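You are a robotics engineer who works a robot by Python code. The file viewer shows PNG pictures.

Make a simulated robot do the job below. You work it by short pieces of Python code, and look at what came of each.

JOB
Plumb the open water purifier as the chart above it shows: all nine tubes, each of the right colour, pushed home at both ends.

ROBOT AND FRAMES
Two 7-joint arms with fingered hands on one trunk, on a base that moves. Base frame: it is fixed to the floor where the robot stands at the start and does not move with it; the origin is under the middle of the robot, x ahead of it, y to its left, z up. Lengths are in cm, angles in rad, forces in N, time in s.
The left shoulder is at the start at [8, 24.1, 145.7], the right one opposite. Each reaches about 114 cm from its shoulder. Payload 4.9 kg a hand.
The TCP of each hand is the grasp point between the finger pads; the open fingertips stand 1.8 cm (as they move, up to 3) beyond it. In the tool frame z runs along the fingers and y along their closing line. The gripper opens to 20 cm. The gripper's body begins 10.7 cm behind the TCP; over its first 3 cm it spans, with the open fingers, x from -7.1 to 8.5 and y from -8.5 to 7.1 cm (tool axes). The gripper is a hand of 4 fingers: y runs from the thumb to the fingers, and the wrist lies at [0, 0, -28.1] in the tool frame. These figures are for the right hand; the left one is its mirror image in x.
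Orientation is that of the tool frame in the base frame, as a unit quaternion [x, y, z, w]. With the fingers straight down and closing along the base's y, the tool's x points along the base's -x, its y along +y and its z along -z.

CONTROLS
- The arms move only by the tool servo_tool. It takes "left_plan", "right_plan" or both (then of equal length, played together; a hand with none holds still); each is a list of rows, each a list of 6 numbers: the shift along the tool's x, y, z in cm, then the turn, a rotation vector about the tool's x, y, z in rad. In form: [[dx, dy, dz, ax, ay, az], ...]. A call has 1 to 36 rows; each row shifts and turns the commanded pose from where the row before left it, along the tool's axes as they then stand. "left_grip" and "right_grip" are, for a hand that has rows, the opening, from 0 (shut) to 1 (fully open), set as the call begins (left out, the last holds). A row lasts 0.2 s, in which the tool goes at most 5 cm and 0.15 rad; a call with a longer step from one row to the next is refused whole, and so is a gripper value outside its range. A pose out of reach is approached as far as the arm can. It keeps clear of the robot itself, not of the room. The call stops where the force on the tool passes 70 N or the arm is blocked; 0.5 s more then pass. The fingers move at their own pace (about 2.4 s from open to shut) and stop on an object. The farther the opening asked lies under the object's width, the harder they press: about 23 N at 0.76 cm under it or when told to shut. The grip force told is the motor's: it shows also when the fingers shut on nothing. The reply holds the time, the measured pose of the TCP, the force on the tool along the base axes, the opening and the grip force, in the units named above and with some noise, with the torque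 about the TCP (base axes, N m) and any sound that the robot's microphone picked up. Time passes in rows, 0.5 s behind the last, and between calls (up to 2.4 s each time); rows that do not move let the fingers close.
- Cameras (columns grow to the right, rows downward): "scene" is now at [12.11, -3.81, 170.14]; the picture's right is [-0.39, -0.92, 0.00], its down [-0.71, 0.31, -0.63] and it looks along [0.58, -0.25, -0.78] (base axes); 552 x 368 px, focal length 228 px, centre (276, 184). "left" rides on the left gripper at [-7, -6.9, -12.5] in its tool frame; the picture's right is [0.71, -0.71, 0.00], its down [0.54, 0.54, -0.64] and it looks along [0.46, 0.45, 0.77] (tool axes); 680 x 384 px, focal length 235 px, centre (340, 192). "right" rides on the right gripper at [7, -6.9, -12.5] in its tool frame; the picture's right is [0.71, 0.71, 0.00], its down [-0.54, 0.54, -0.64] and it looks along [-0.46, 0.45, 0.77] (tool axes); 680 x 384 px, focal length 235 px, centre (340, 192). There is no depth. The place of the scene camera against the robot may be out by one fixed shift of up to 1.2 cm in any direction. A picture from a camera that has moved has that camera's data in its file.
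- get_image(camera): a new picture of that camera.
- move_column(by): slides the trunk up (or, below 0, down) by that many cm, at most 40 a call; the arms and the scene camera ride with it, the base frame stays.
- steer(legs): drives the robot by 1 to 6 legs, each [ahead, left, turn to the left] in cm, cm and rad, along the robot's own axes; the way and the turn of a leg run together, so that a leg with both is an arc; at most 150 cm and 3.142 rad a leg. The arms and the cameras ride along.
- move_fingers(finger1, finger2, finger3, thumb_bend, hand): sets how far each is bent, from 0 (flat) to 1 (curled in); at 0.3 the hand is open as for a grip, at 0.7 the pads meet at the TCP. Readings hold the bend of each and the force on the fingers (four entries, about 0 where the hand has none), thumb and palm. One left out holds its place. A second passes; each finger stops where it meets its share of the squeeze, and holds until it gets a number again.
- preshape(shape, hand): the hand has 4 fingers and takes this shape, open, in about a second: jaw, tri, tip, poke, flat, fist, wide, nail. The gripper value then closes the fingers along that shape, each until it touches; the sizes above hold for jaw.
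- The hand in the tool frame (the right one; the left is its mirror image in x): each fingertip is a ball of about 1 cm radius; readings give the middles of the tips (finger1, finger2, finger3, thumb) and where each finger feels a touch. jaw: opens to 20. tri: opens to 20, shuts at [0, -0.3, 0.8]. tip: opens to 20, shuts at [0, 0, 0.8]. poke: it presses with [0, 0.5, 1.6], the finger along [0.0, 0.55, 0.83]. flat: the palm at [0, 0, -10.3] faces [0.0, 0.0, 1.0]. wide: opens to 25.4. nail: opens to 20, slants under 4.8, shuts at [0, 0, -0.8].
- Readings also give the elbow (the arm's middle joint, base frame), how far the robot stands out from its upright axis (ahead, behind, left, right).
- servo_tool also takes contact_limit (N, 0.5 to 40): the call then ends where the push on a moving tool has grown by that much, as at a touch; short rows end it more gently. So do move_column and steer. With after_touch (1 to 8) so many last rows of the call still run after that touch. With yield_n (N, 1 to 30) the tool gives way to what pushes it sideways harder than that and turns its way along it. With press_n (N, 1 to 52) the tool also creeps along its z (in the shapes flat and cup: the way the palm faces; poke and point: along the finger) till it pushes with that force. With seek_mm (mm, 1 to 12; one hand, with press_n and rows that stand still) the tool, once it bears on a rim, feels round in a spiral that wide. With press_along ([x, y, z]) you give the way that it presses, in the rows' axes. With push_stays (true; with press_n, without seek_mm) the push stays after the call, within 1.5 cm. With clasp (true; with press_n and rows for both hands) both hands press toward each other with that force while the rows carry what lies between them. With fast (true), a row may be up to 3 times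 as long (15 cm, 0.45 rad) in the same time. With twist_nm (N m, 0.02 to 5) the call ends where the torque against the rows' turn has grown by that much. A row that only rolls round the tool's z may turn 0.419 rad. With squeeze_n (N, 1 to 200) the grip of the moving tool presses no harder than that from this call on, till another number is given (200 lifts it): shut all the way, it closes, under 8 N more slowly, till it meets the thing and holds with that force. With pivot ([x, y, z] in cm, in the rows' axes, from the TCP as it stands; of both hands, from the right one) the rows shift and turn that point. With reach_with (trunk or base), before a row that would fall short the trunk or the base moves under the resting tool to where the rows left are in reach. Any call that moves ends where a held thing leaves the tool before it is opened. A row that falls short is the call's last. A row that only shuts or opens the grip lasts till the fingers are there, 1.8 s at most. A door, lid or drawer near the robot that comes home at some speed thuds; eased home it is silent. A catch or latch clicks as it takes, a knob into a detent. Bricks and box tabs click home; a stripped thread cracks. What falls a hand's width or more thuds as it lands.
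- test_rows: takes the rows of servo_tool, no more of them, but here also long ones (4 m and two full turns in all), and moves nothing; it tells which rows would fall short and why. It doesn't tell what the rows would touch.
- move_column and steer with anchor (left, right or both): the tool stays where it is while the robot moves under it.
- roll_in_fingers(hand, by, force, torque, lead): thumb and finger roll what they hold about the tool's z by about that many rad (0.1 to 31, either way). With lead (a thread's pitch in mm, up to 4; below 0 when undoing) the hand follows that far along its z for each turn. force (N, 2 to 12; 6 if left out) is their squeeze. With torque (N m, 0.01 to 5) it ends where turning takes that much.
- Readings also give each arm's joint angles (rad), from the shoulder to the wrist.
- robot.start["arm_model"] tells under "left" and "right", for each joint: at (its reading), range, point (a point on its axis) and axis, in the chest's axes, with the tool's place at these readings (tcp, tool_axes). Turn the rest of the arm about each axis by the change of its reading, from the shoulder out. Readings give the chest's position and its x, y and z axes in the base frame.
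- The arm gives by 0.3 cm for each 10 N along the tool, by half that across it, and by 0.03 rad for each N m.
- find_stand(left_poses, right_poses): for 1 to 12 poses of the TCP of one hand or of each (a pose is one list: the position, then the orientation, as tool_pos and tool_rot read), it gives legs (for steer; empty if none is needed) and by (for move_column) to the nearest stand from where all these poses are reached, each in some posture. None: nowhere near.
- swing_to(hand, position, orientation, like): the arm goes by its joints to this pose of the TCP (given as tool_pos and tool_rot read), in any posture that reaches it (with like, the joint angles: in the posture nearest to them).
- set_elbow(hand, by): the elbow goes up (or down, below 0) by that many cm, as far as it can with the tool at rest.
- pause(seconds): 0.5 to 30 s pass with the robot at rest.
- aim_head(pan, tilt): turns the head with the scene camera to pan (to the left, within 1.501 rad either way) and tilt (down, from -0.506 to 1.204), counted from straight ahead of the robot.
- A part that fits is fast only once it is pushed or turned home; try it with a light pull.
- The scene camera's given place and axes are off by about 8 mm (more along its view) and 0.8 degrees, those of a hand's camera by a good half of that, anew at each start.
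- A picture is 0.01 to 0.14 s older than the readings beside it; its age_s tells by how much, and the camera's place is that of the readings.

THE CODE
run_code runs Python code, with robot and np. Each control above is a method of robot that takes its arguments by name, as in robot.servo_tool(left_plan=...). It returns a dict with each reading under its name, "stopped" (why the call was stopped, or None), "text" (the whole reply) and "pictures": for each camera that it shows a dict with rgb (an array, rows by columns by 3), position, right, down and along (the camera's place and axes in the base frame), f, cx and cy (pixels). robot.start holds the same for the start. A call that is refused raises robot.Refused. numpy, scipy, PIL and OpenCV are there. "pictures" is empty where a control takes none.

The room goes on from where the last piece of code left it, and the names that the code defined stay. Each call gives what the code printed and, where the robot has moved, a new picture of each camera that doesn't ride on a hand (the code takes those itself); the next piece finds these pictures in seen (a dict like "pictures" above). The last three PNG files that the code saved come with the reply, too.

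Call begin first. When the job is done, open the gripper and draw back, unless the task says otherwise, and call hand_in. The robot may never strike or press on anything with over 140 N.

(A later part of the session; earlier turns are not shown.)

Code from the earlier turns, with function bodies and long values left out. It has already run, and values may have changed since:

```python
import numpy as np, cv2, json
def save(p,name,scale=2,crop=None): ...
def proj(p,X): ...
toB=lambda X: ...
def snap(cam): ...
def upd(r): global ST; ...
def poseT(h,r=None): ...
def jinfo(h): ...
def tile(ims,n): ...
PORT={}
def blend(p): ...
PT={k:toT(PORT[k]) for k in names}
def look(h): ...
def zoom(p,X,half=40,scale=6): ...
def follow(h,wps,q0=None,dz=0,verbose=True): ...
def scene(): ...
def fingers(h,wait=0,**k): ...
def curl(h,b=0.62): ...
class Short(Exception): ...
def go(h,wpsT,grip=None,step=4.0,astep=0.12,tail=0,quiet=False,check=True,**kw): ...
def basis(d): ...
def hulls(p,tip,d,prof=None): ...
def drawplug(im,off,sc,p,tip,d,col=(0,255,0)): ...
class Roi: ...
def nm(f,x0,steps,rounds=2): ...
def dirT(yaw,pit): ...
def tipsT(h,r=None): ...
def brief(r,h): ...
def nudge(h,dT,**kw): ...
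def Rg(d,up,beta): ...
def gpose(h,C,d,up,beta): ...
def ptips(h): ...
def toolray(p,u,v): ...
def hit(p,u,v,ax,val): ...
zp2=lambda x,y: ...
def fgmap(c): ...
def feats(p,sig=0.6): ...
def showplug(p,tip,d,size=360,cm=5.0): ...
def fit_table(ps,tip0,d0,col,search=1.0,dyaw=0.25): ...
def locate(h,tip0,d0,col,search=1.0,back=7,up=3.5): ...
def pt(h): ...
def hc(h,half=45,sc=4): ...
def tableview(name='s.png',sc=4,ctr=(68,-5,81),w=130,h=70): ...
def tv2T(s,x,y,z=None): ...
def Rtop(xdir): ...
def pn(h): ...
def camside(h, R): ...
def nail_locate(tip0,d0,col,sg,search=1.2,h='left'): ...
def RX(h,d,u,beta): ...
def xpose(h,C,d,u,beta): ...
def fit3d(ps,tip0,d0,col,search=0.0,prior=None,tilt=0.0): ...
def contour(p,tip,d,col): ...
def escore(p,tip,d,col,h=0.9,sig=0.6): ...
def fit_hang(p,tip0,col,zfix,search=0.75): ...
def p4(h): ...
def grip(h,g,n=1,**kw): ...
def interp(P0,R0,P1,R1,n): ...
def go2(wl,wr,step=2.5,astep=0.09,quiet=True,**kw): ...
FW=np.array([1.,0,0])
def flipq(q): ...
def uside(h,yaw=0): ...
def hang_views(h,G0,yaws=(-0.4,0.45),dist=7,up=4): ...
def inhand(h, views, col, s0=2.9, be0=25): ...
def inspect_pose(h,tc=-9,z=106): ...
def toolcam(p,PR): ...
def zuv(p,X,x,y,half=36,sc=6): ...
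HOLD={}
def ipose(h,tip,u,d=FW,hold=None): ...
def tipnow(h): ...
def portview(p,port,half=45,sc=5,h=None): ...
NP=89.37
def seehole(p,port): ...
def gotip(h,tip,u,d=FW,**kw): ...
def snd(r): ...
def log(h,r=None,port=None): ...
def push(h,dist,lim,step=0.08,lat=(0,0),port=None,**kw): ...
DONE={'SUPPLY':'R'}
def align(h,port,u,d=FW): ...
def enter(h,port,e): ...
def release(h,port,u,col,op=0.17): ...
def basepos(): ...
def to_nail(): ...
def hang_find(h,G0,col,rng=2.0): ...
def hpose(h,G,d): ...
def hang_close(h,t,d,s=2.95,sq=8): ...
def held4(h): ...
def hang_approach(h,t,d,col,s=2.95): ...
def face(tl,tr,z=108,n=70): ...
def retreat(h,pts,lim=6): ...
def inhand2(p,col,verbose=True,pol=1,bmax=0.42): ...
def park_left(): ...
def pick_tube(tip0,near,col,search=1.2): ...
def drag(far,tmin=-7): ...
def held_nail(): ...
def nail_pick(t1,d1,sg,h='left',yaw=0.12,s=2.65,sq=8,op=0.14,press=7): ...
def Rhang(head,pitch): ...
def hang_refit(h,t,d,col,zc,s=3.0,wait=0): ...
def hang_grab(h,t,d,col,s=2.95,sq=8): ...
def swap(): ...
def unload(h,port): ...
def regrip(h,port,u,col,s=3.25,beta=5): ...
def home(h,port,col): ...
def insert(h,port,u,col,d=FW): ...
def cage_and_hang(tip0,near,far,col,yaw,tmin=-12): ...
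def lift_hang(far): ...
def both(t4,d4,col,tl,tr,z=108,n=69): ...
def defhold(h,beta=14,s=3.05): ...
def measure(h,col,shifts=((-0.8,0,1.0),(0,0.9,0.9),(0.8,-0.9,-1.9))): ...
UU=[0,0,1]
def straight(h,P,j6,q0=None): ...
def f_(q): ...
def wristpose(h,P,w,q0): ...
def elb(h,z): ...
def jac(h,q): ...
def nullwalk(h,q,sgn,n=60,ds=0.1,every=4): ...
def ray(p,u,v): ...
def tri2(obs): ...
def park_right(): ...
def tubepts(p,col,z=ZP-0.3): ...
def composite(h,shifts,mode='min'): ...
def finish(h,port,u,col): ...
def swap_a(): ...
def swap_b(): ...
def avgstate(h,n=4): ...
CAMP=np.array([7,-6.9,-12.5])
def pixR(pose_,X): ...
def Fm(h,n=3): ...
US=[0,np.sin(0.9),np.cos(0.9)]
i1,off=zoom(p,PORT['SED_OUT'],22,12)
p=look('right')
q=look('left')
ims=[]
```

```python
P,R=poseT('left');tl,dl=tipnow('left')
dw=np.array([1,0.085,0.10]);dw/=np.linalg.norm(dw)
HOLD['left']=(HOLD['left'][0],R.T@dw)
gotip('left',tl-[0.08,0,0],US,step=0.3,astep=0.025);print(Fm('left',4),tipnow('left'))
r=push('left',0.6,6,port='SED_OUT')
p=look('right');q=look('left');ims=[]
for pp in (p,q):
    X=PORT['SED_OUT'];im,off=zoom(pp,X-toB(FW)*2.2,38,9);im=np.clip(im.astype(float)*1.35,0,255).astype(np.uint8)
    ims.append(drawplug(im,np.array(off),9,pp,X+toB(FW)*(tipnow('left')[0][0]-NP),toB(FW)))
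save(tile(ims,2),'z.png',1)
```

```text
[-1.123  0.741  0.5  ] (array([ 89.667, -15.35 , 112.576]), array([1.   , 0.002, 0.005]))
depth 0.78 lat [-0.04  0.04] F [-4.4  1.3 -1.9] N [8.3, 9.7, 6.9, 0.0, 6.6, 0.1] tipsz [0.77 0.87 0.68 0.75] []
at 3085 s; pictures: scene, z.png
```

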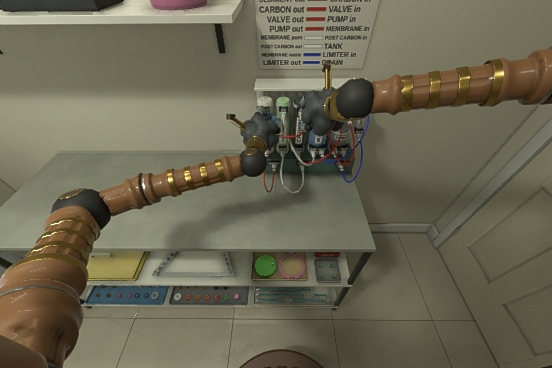

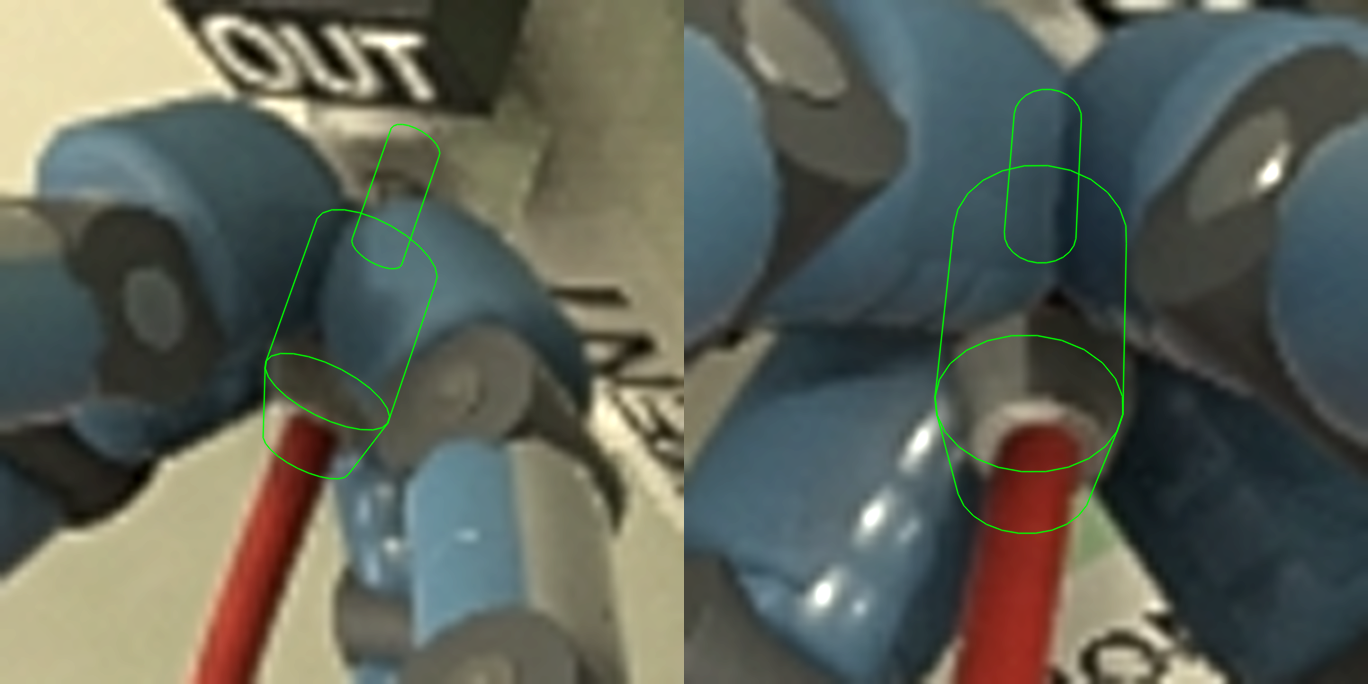

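```python
ok=home('left','SED_OUT','R')
if ok:
    im=release('left','SED_OUT',US,'R')
    p=look('right');save(tile([cv2.resize(i,(450,450)) for i in [im,zoom(p,PORT['SED_OUT'],30,8)[0]]],2),'z.png',1)
save(look('left'),'h.png',1.5)
```

```text
depth 0.83 lat [-0.18  0.17] F [-6.   0.9 -1.4] N [12.3, 16.8, 12.4, 0.0, 11.8, 0.1] tipsz [0.65 0.75 0.65 0.67] []
depth 0.95 lat [-0.16  0.19] F [-9.   2.3 -0.7] N [13.5, 17.4, 12.8, 0.0, 12.2, 0.0] tipsz [0.65 0.75 0.65 0.67] []
depth 1.23 lat [-0.23  0.11] F [-9.5  1.7 -1.7] N [13.7, 17.6, 13.1, 0.0, 12.7, 0.0] tipsz [0.65 0.82 0.65 0.67] []
depth 1.49 lat [-0.21  0.17] F [-9.4  3.6 -1.5] N [14.1, 19.0, 13.0, 0.0, 12.3, 0.1] tipsz [0.65 0.75 0.65 0.67] ['heard: snap']
depth 1.51 lat [-0.22  0.19] F [-14.2   4.2  -1.7] N [14.9, 19.7, 13.4, 0.0, 12.7, 0.0] tipsz [0.65 0.75 0.65 0.67] []
depth 1.37 lat [-0.05  0.17] F [ 3.9 -1.1 -0.3] N [11.5, 17.9, 12.7, 0.0, 10.3, 0.1] tipsz [0.66 0.85 0.65 0.67] []
depth 1.36 lat [-0.05  0.18] F [ 5.5 -0.7 -0.1] N [11.5, 17.4, 12.4, 0.1, 10.2, 0.0] tipsz [0.66 0.85 0.65 0.67] []
PULL 5.5 ok True
seen depth [ 1.52 -0.   -0.  ] 0.27
at 3099 s; pictures: scene, z.png, h.png
```

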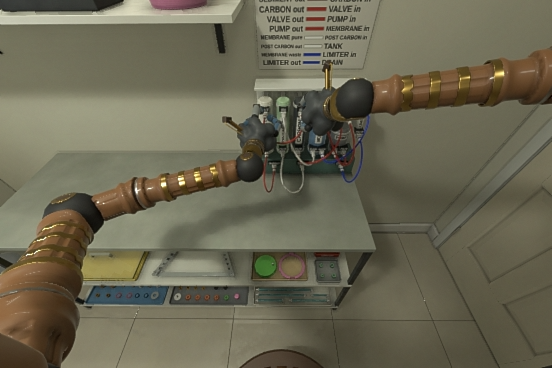

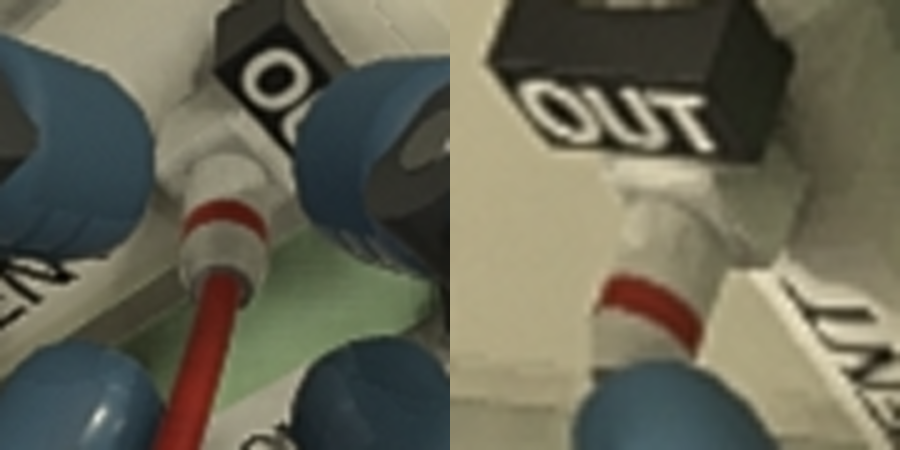

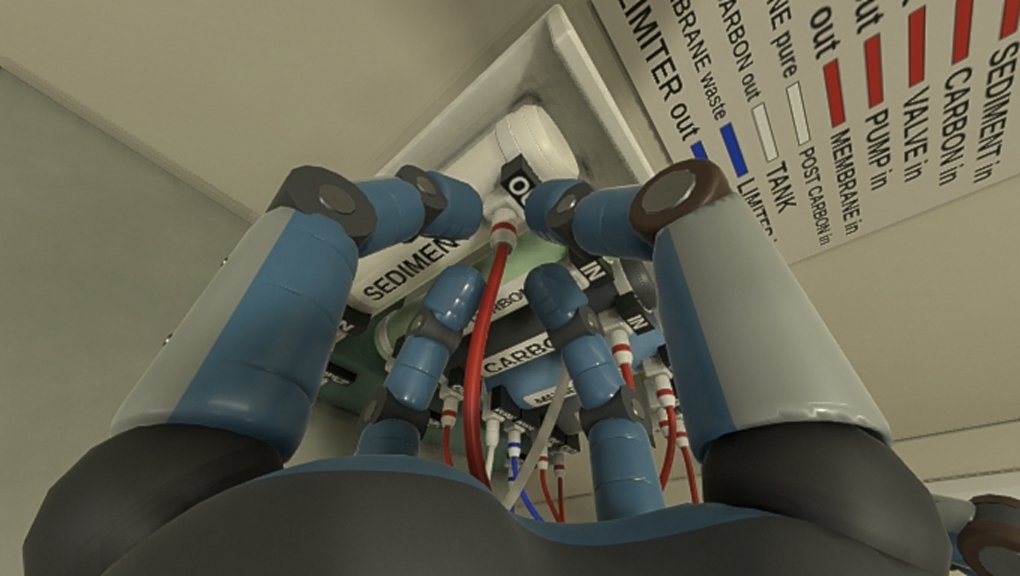

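```python
retreat('left',[(-2.5,2.5,2),(-7,8,6),(-12,26,8)])
P,R=poseT('right');go('right',[(P+[-5,-2,4],R),(P+[-10,-26,4],R)],step=1.5,quiet=True)
park_left();jinfo('right')
print(len(DONE),DONE)
s=scene();save(s,'s.png',6,crop=(235,70,395,205))
upd(robot.aim_head(pan=0,tilt=0.45));s2=scene();save(s2,'c.png',4,crop=(215,20,415,300));upd(robot.aim_head(pan=0,tilt=0.8))
```

```text
right [1.508, 1.904, -1.534, 2.299, 1.124, -0.632, -2.869] elbow [ 13.1 -88.1 146. ] chest [ -1.5 -22.  131.2]
18 {'SUPPLY': 'R', 'SED_IN': 'R', 'PC_OUT': 'W', 'TANK': 'W', 'CARB_OUT': 'R', 'V_IN': 'R', 'PURE': 'W', 'PC_IN': 'W', 'WASTE': 'B', 'L_IN': 'B', 'P_IN': 'R', 'V_OUT': 'R', 'P_OUT': 'R', 'MEM_IN': 'R', 'DRAIN': 'B', 'L_OUT': 'B', 'CARB_IN': 'R', 'SED_OUT': 'R'}
at 3119 s; pictures: scene, s.png, c.png
```

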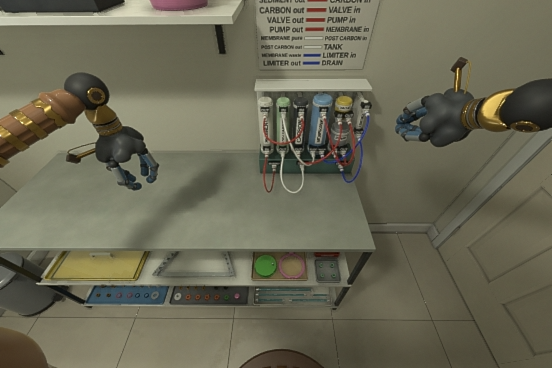

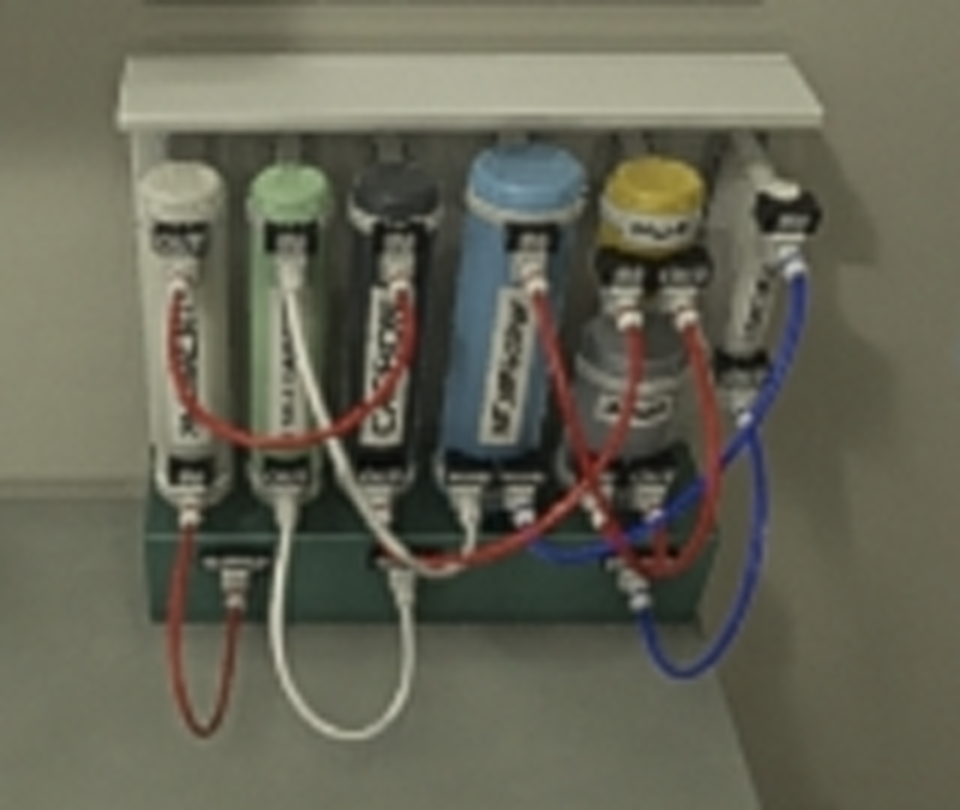

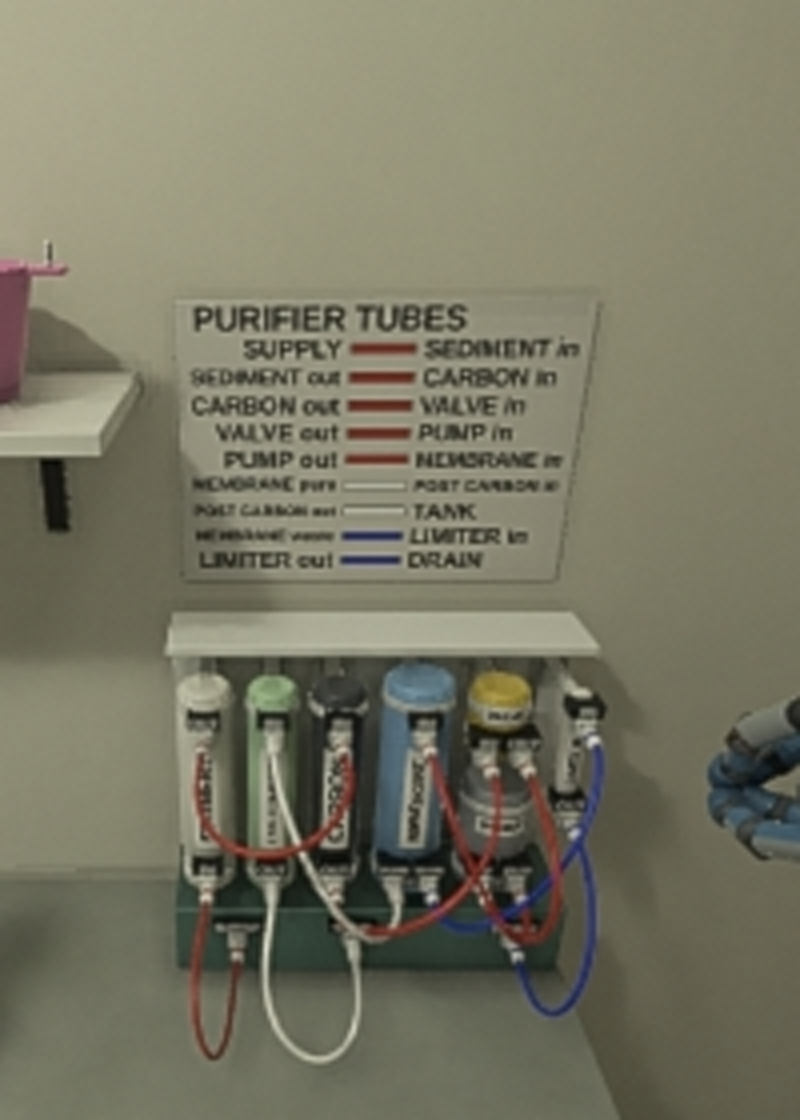

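```python
park_right();grip('right',0.55)
pa=xpose('right',[70,-66,100],dirT(0.15,0.0),[0,-1,0.1],np.radians(8))
print(follow('right',[pa]),(pa[0]+pa[1]@CAMP).round(0))
print({k:pixR(pa,v)[0].round(0).tolist() for k,v in PT.items()})
```

```text
right t 3122.6 posT [ 59.73 -56.4  110.57] F [-0.3  0.5  0.4] ff [0.0, 0.1, 0.0, 0.0, 0.1, 0.0] 
[1.564, 1.094, -1.307, 2.244, 1.461, -1.248, -2.206] [ 10.341 -86.251 111.53 ]
[ 69. -66. 100.] [ 1.79  0.99 -1.92  1.94  0.83  0.05 -2.37] 0.01 [  2. -83. 106.]
(array([ 1.786,  0.993, -1.916,  1.941,  0.828,  0.052, -2.372]), np.float64(0.015186138844682647)) [ 60. -79. 101.]
{'SED_OUT': [281.0, 225.0], 'PC_IN': [278.0, 214.0], 'CARB_IN': [275.0, 201.0], 'MEM_IN': [270.0, 181.0], 'V_IN': [277.0, 162.0], 'V_OUT': [274.0, 149.0], 'L_IN': [246.0, 122.0], 'L_OUT': [318.0, 128.0], 'SED_IN': [344.0, 229.0], 'PC_OUT': [347.0, 218.0], 'CARB_OUT': [350.0, 206.0], 'PURE': [354.0, 192.0], 'WASTE': [357.0, 182.0], 'P_IN': [361.0, 165.0], 'P_OUT': [365.0, 151.0], 'SUPPLY': [373.0, 226.0], 'TANK': [385.0, 203.0], 'DRAIN': [411.0, 152.0]}
at 3124 s; pictures: scene
```

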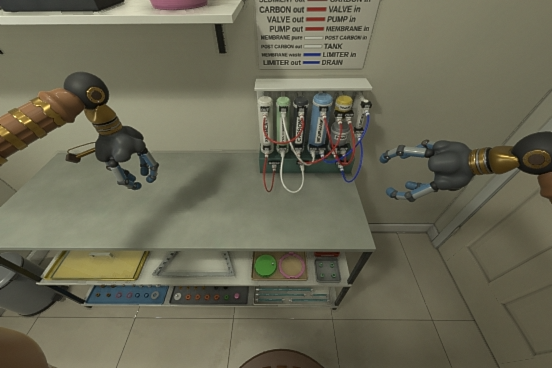

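```python
grip('right',0.05);grip('left',0.05)
def vp(h,C,yaw=0,pit=0): return xpose(h,C,dirT(yaw,pit),UU,np.radians(10))
wr=[vp('right',[70,-65,104],0,-0.3),vp('right',[82,-65,92],-0.1)];wl=[vp('left',[70,0,104],0,-0.3),vp('left',[82,-2,92],0.1)]
print(follow('right',wr),follow('left',wl))
go2(wl,wr,step=1.8,astep=0.08)
VA=look('right');VB=look('left');jinfo('right');jinfo('left')
save(tile([VA['rgb'],VB['rgb']],1),'h.png',1.8)
```

```text
[ 69. -65. 104.] [ 1.47  1.61 -1.96  2.24  0.13 -0.75 -2.38] 0.0 [ 14. -90. 131.]
[ 81. -65.  92.] [ 1.29  1.13 -2.    1.77 -0.59 -0.74 -2.12] 0.0 [ 21. -83. 111.]
[ 69.   0. 104.] [ 0.97  1.63 -2.    2.35  0.14 -1.27 -2.11] 0.0 [ 34.  37. 132.]
[81. -2. 92.] [ 0.82  1.17 -2.05  1.82 -0.45 -1.25 -2.08] 0.0 [ 36.  30. 112.]
(array([ 1.293,  1.131, -1.997,  1.769, -0.589, -0.742, -2.122]), np.float64(0.006881730736109428)) (array([ 0.823,  1.17 , -2.051,  1.823, -0.452, -1.246, -2.077]), np.float64(0.005030949809711841))
right [1.407, 0.897, -1.833, 1.798, -0.496, -0.62, -2.505] elbow [ 15.8 -79.  102.1] chest [ -1.5 -22.2 131.1]
left [0.649, 1.45, -2.279, 1.85, -0.29, -1.379, -1.742] elbow [ 42.7  26.5 122.8] chest [ -1.5 -22.2 131.1]
at 3139 s; pictures: scene, h.png
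```

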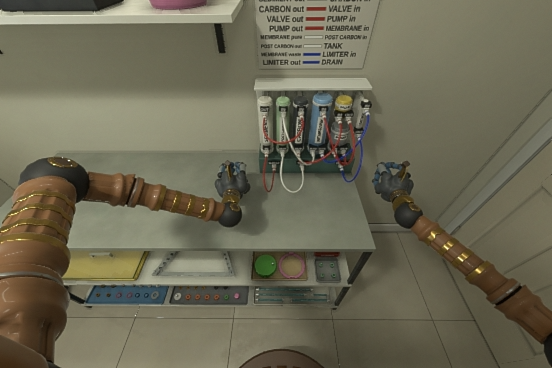

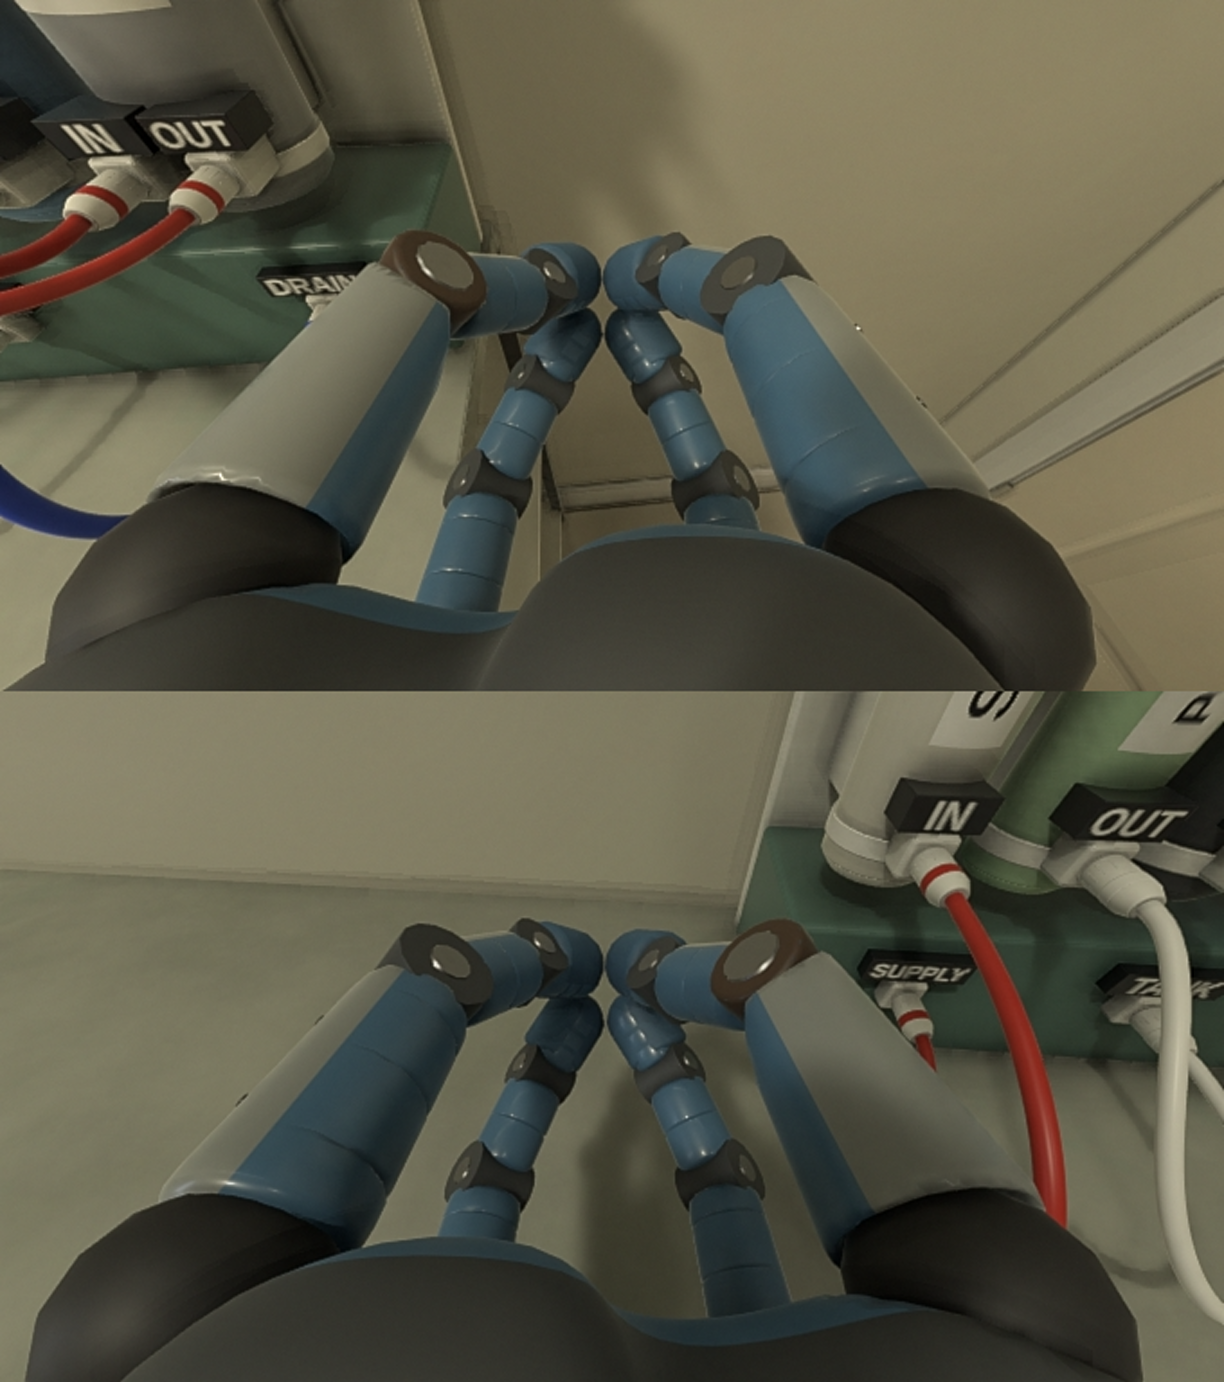

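```python
go2([vp('left',[82,-4,93],-0.3)],[vp('right',[82,-64,93],0.2)],step=1.2,astep=0.06)
VC=look('right');VD=look('left')
go2([vp('left',[80,-3,111],-0.2)],[vp('right',[81,-65,110],0.1)],step=1.6,astep=0.06)
VE=look('right');VF=look('left');jinfo('right')
def crop(p,k,half=26,sc=5):
    im=zoom(p,PORT[k]-toB(FW)*1.0,half,sc)[0];im=np.clip(im.astype(float)*1.25,0,255).astype(np.uint8);im=np.ascontiguousarray(cv2.resize(im,(260,260)))
    cv2.putText(im,k,(4,252),cv2.FONT_HERSHEY_SIMPLEX,0.6,(255,255,0),2);return im
save(tile([VC['rgb'],VD['rgb']],1),'h.png',1.8);save(tile([VE['rgb'],VF['rgb']],1),'h2.png',1.8)
```

```text
right [1.412, 1.408, -1.81, 2.012, -0.159, -0.532, -2.37] elbow [ 17.3 -88.9 122.4] chest [ -1.4 -22.3 130.4]
at 3145 s; pictures: scene, h.png, h2.png
```

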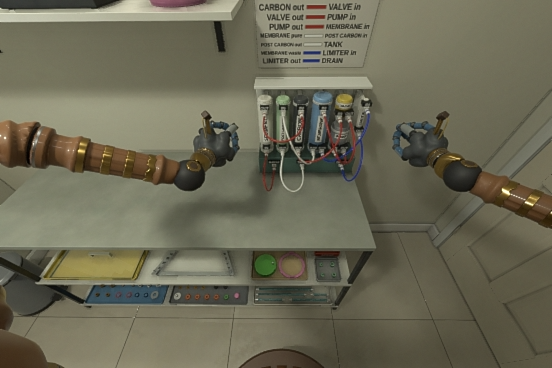

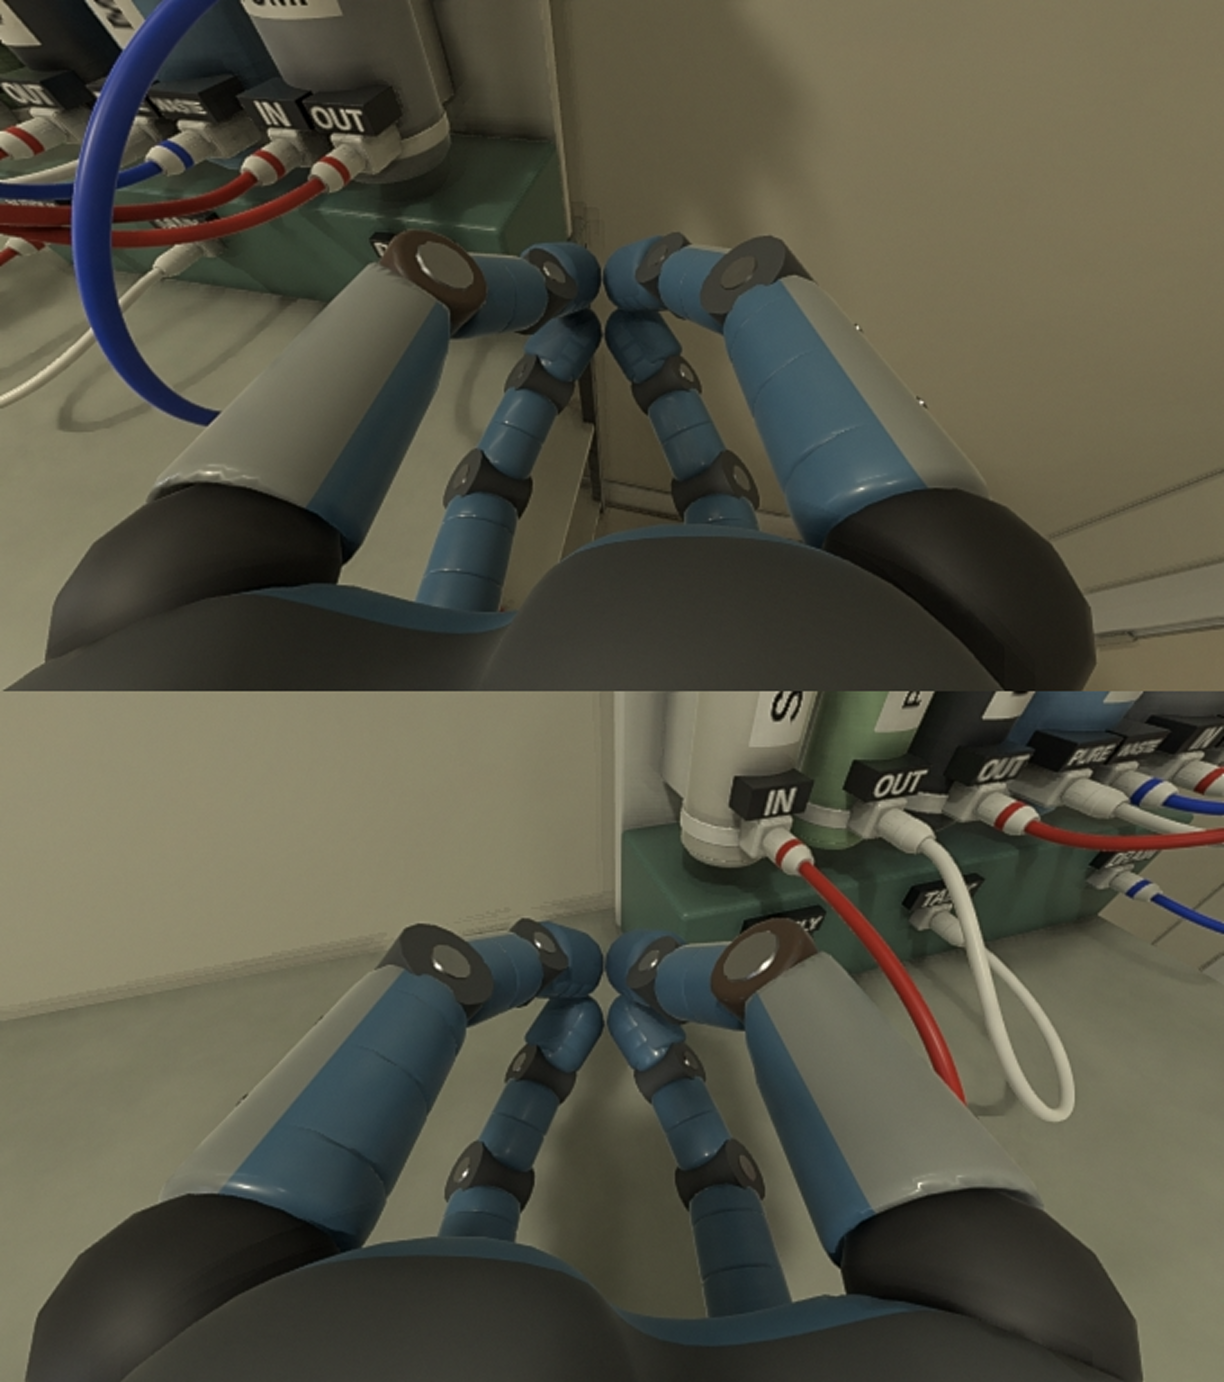

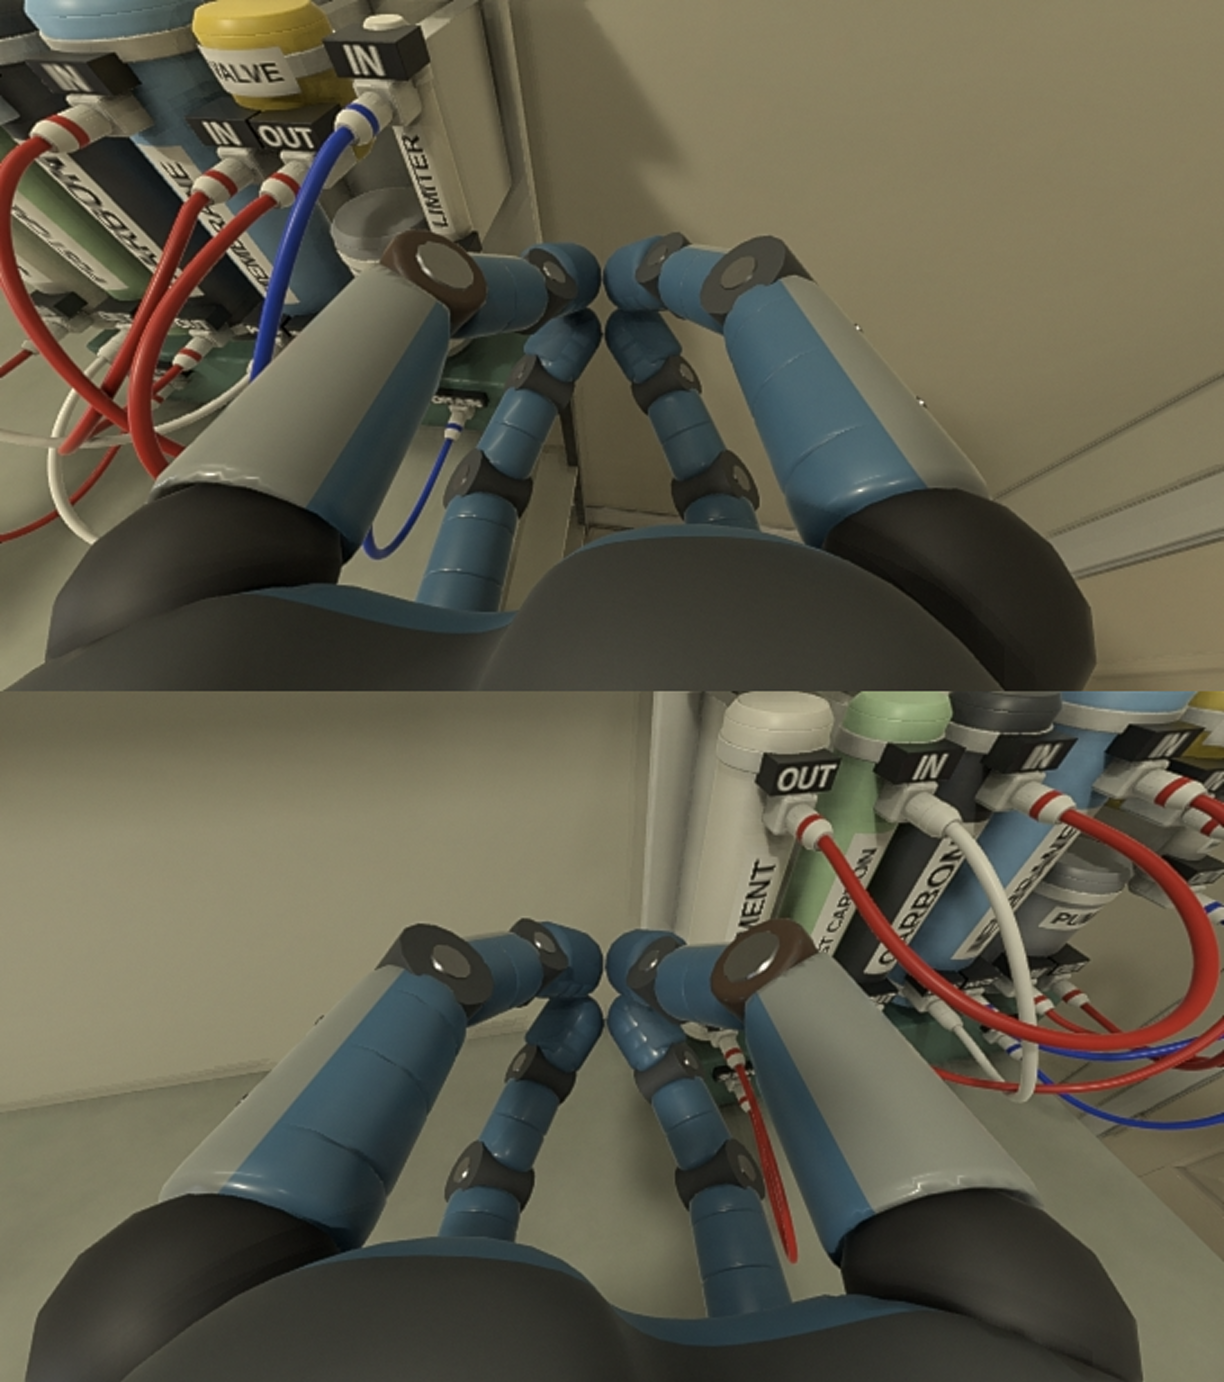

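```python
go('right',vp('right',[82,-66,100],0.0),step=1.6,astep=0.06,quiet=True);VG=look('right')
L=[('SUPPLY',VB),('SED_IN',VB),('SED_OUT',VF),('CARB_IN',VF),('CARB_OUT',VD),('V_IN',VE),('V_OUT',VE),('P_IN',VA),('P_OUT',VA),('MEM_IN',VE),('PURE',VD),('PC_IN',VF),('PC_OUT',VB),('TANK',VC),('WASTE',VC),('L_IN',VE),('L_OUT',VG),('DRAIN',VD)]
save(tile([crop(p,k,28) for k,p in L],6),'z.png',1)
```

```text
at 3148 s; pictures: scene, z.png
```

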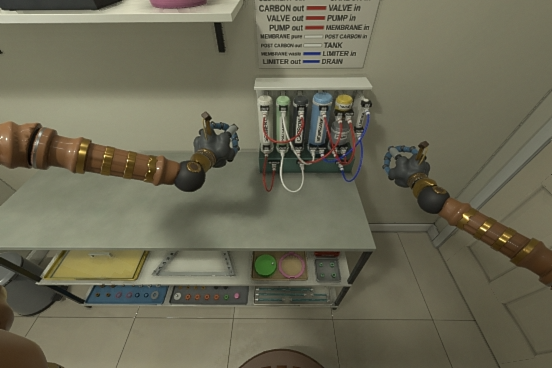

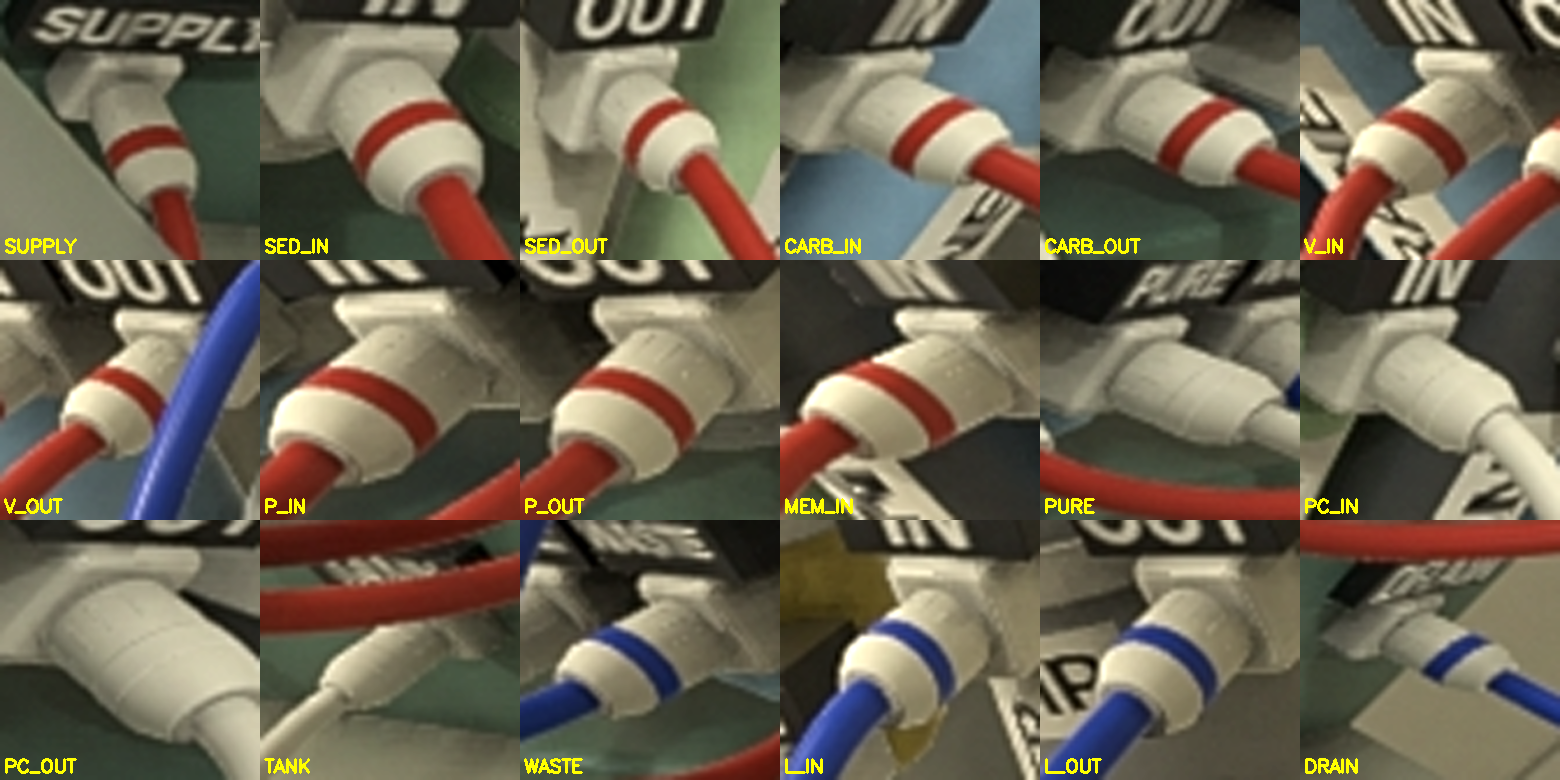

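```python
go2([vp('left',[72,10,112],0,-0.3)],[vp('right',[70,-72,110],0,-0.2)],step=2.0,astep=0.08)
go('left',([55,30,110],Rtop([1,0,0])),quiet=True)
P,R=poseT('right');go('right',(P+[-6,-8,2],R),step=2.0,quiet=True)
grip('left',0.8);grip('right',0.8);r=upd(robot.pause(seconds=3))
print(poseT('left')[0],poseT('right')[0],r['left_grip_width'],r['right_grip_width'],r['left_wrist_force'],r['right_wrist_force'])
s=scene();save(s,'s.png',2)
```

```text
[ 55.062  29.886 110.   ] [ 63.182 -79.958 112.3  ] 15.64 15.7 [-0.4, 0.2, -0.5] [-0.1, -0.3, 0.0]
at 3166 s; pictures: scene, s.png
```

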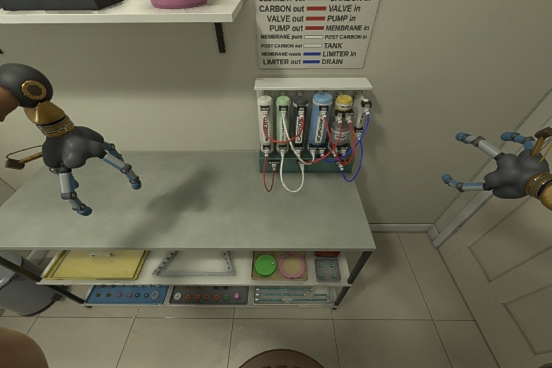

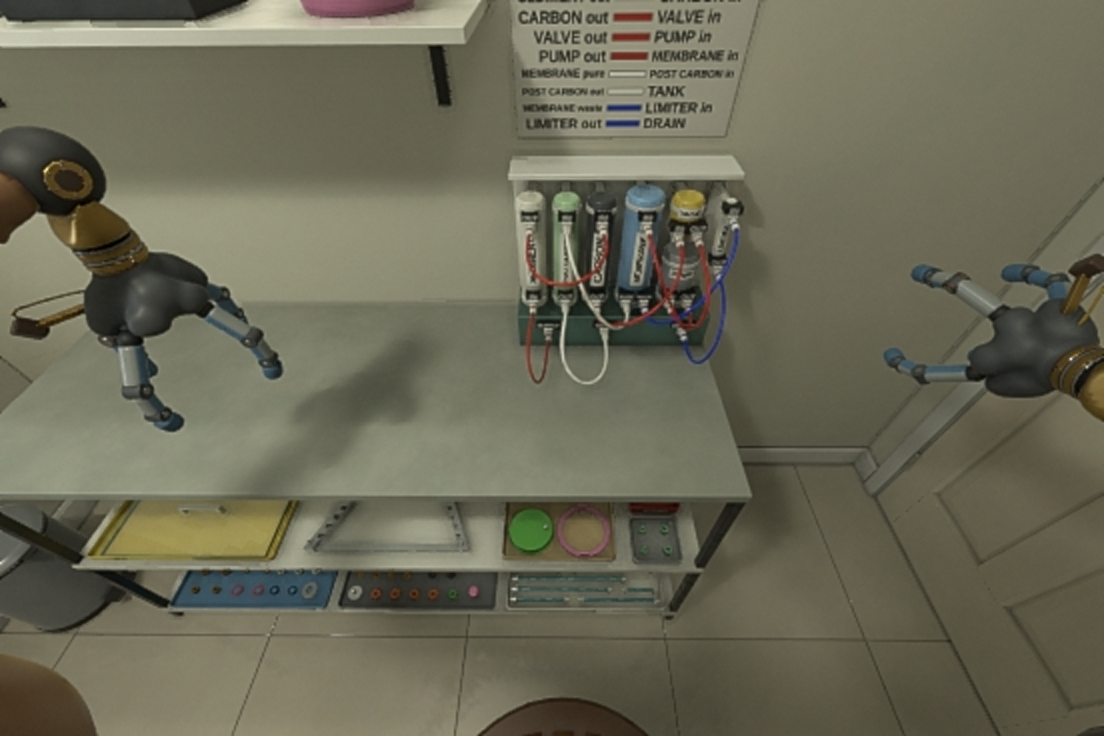

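Request:
hand_in()

```text
Handed in.
```

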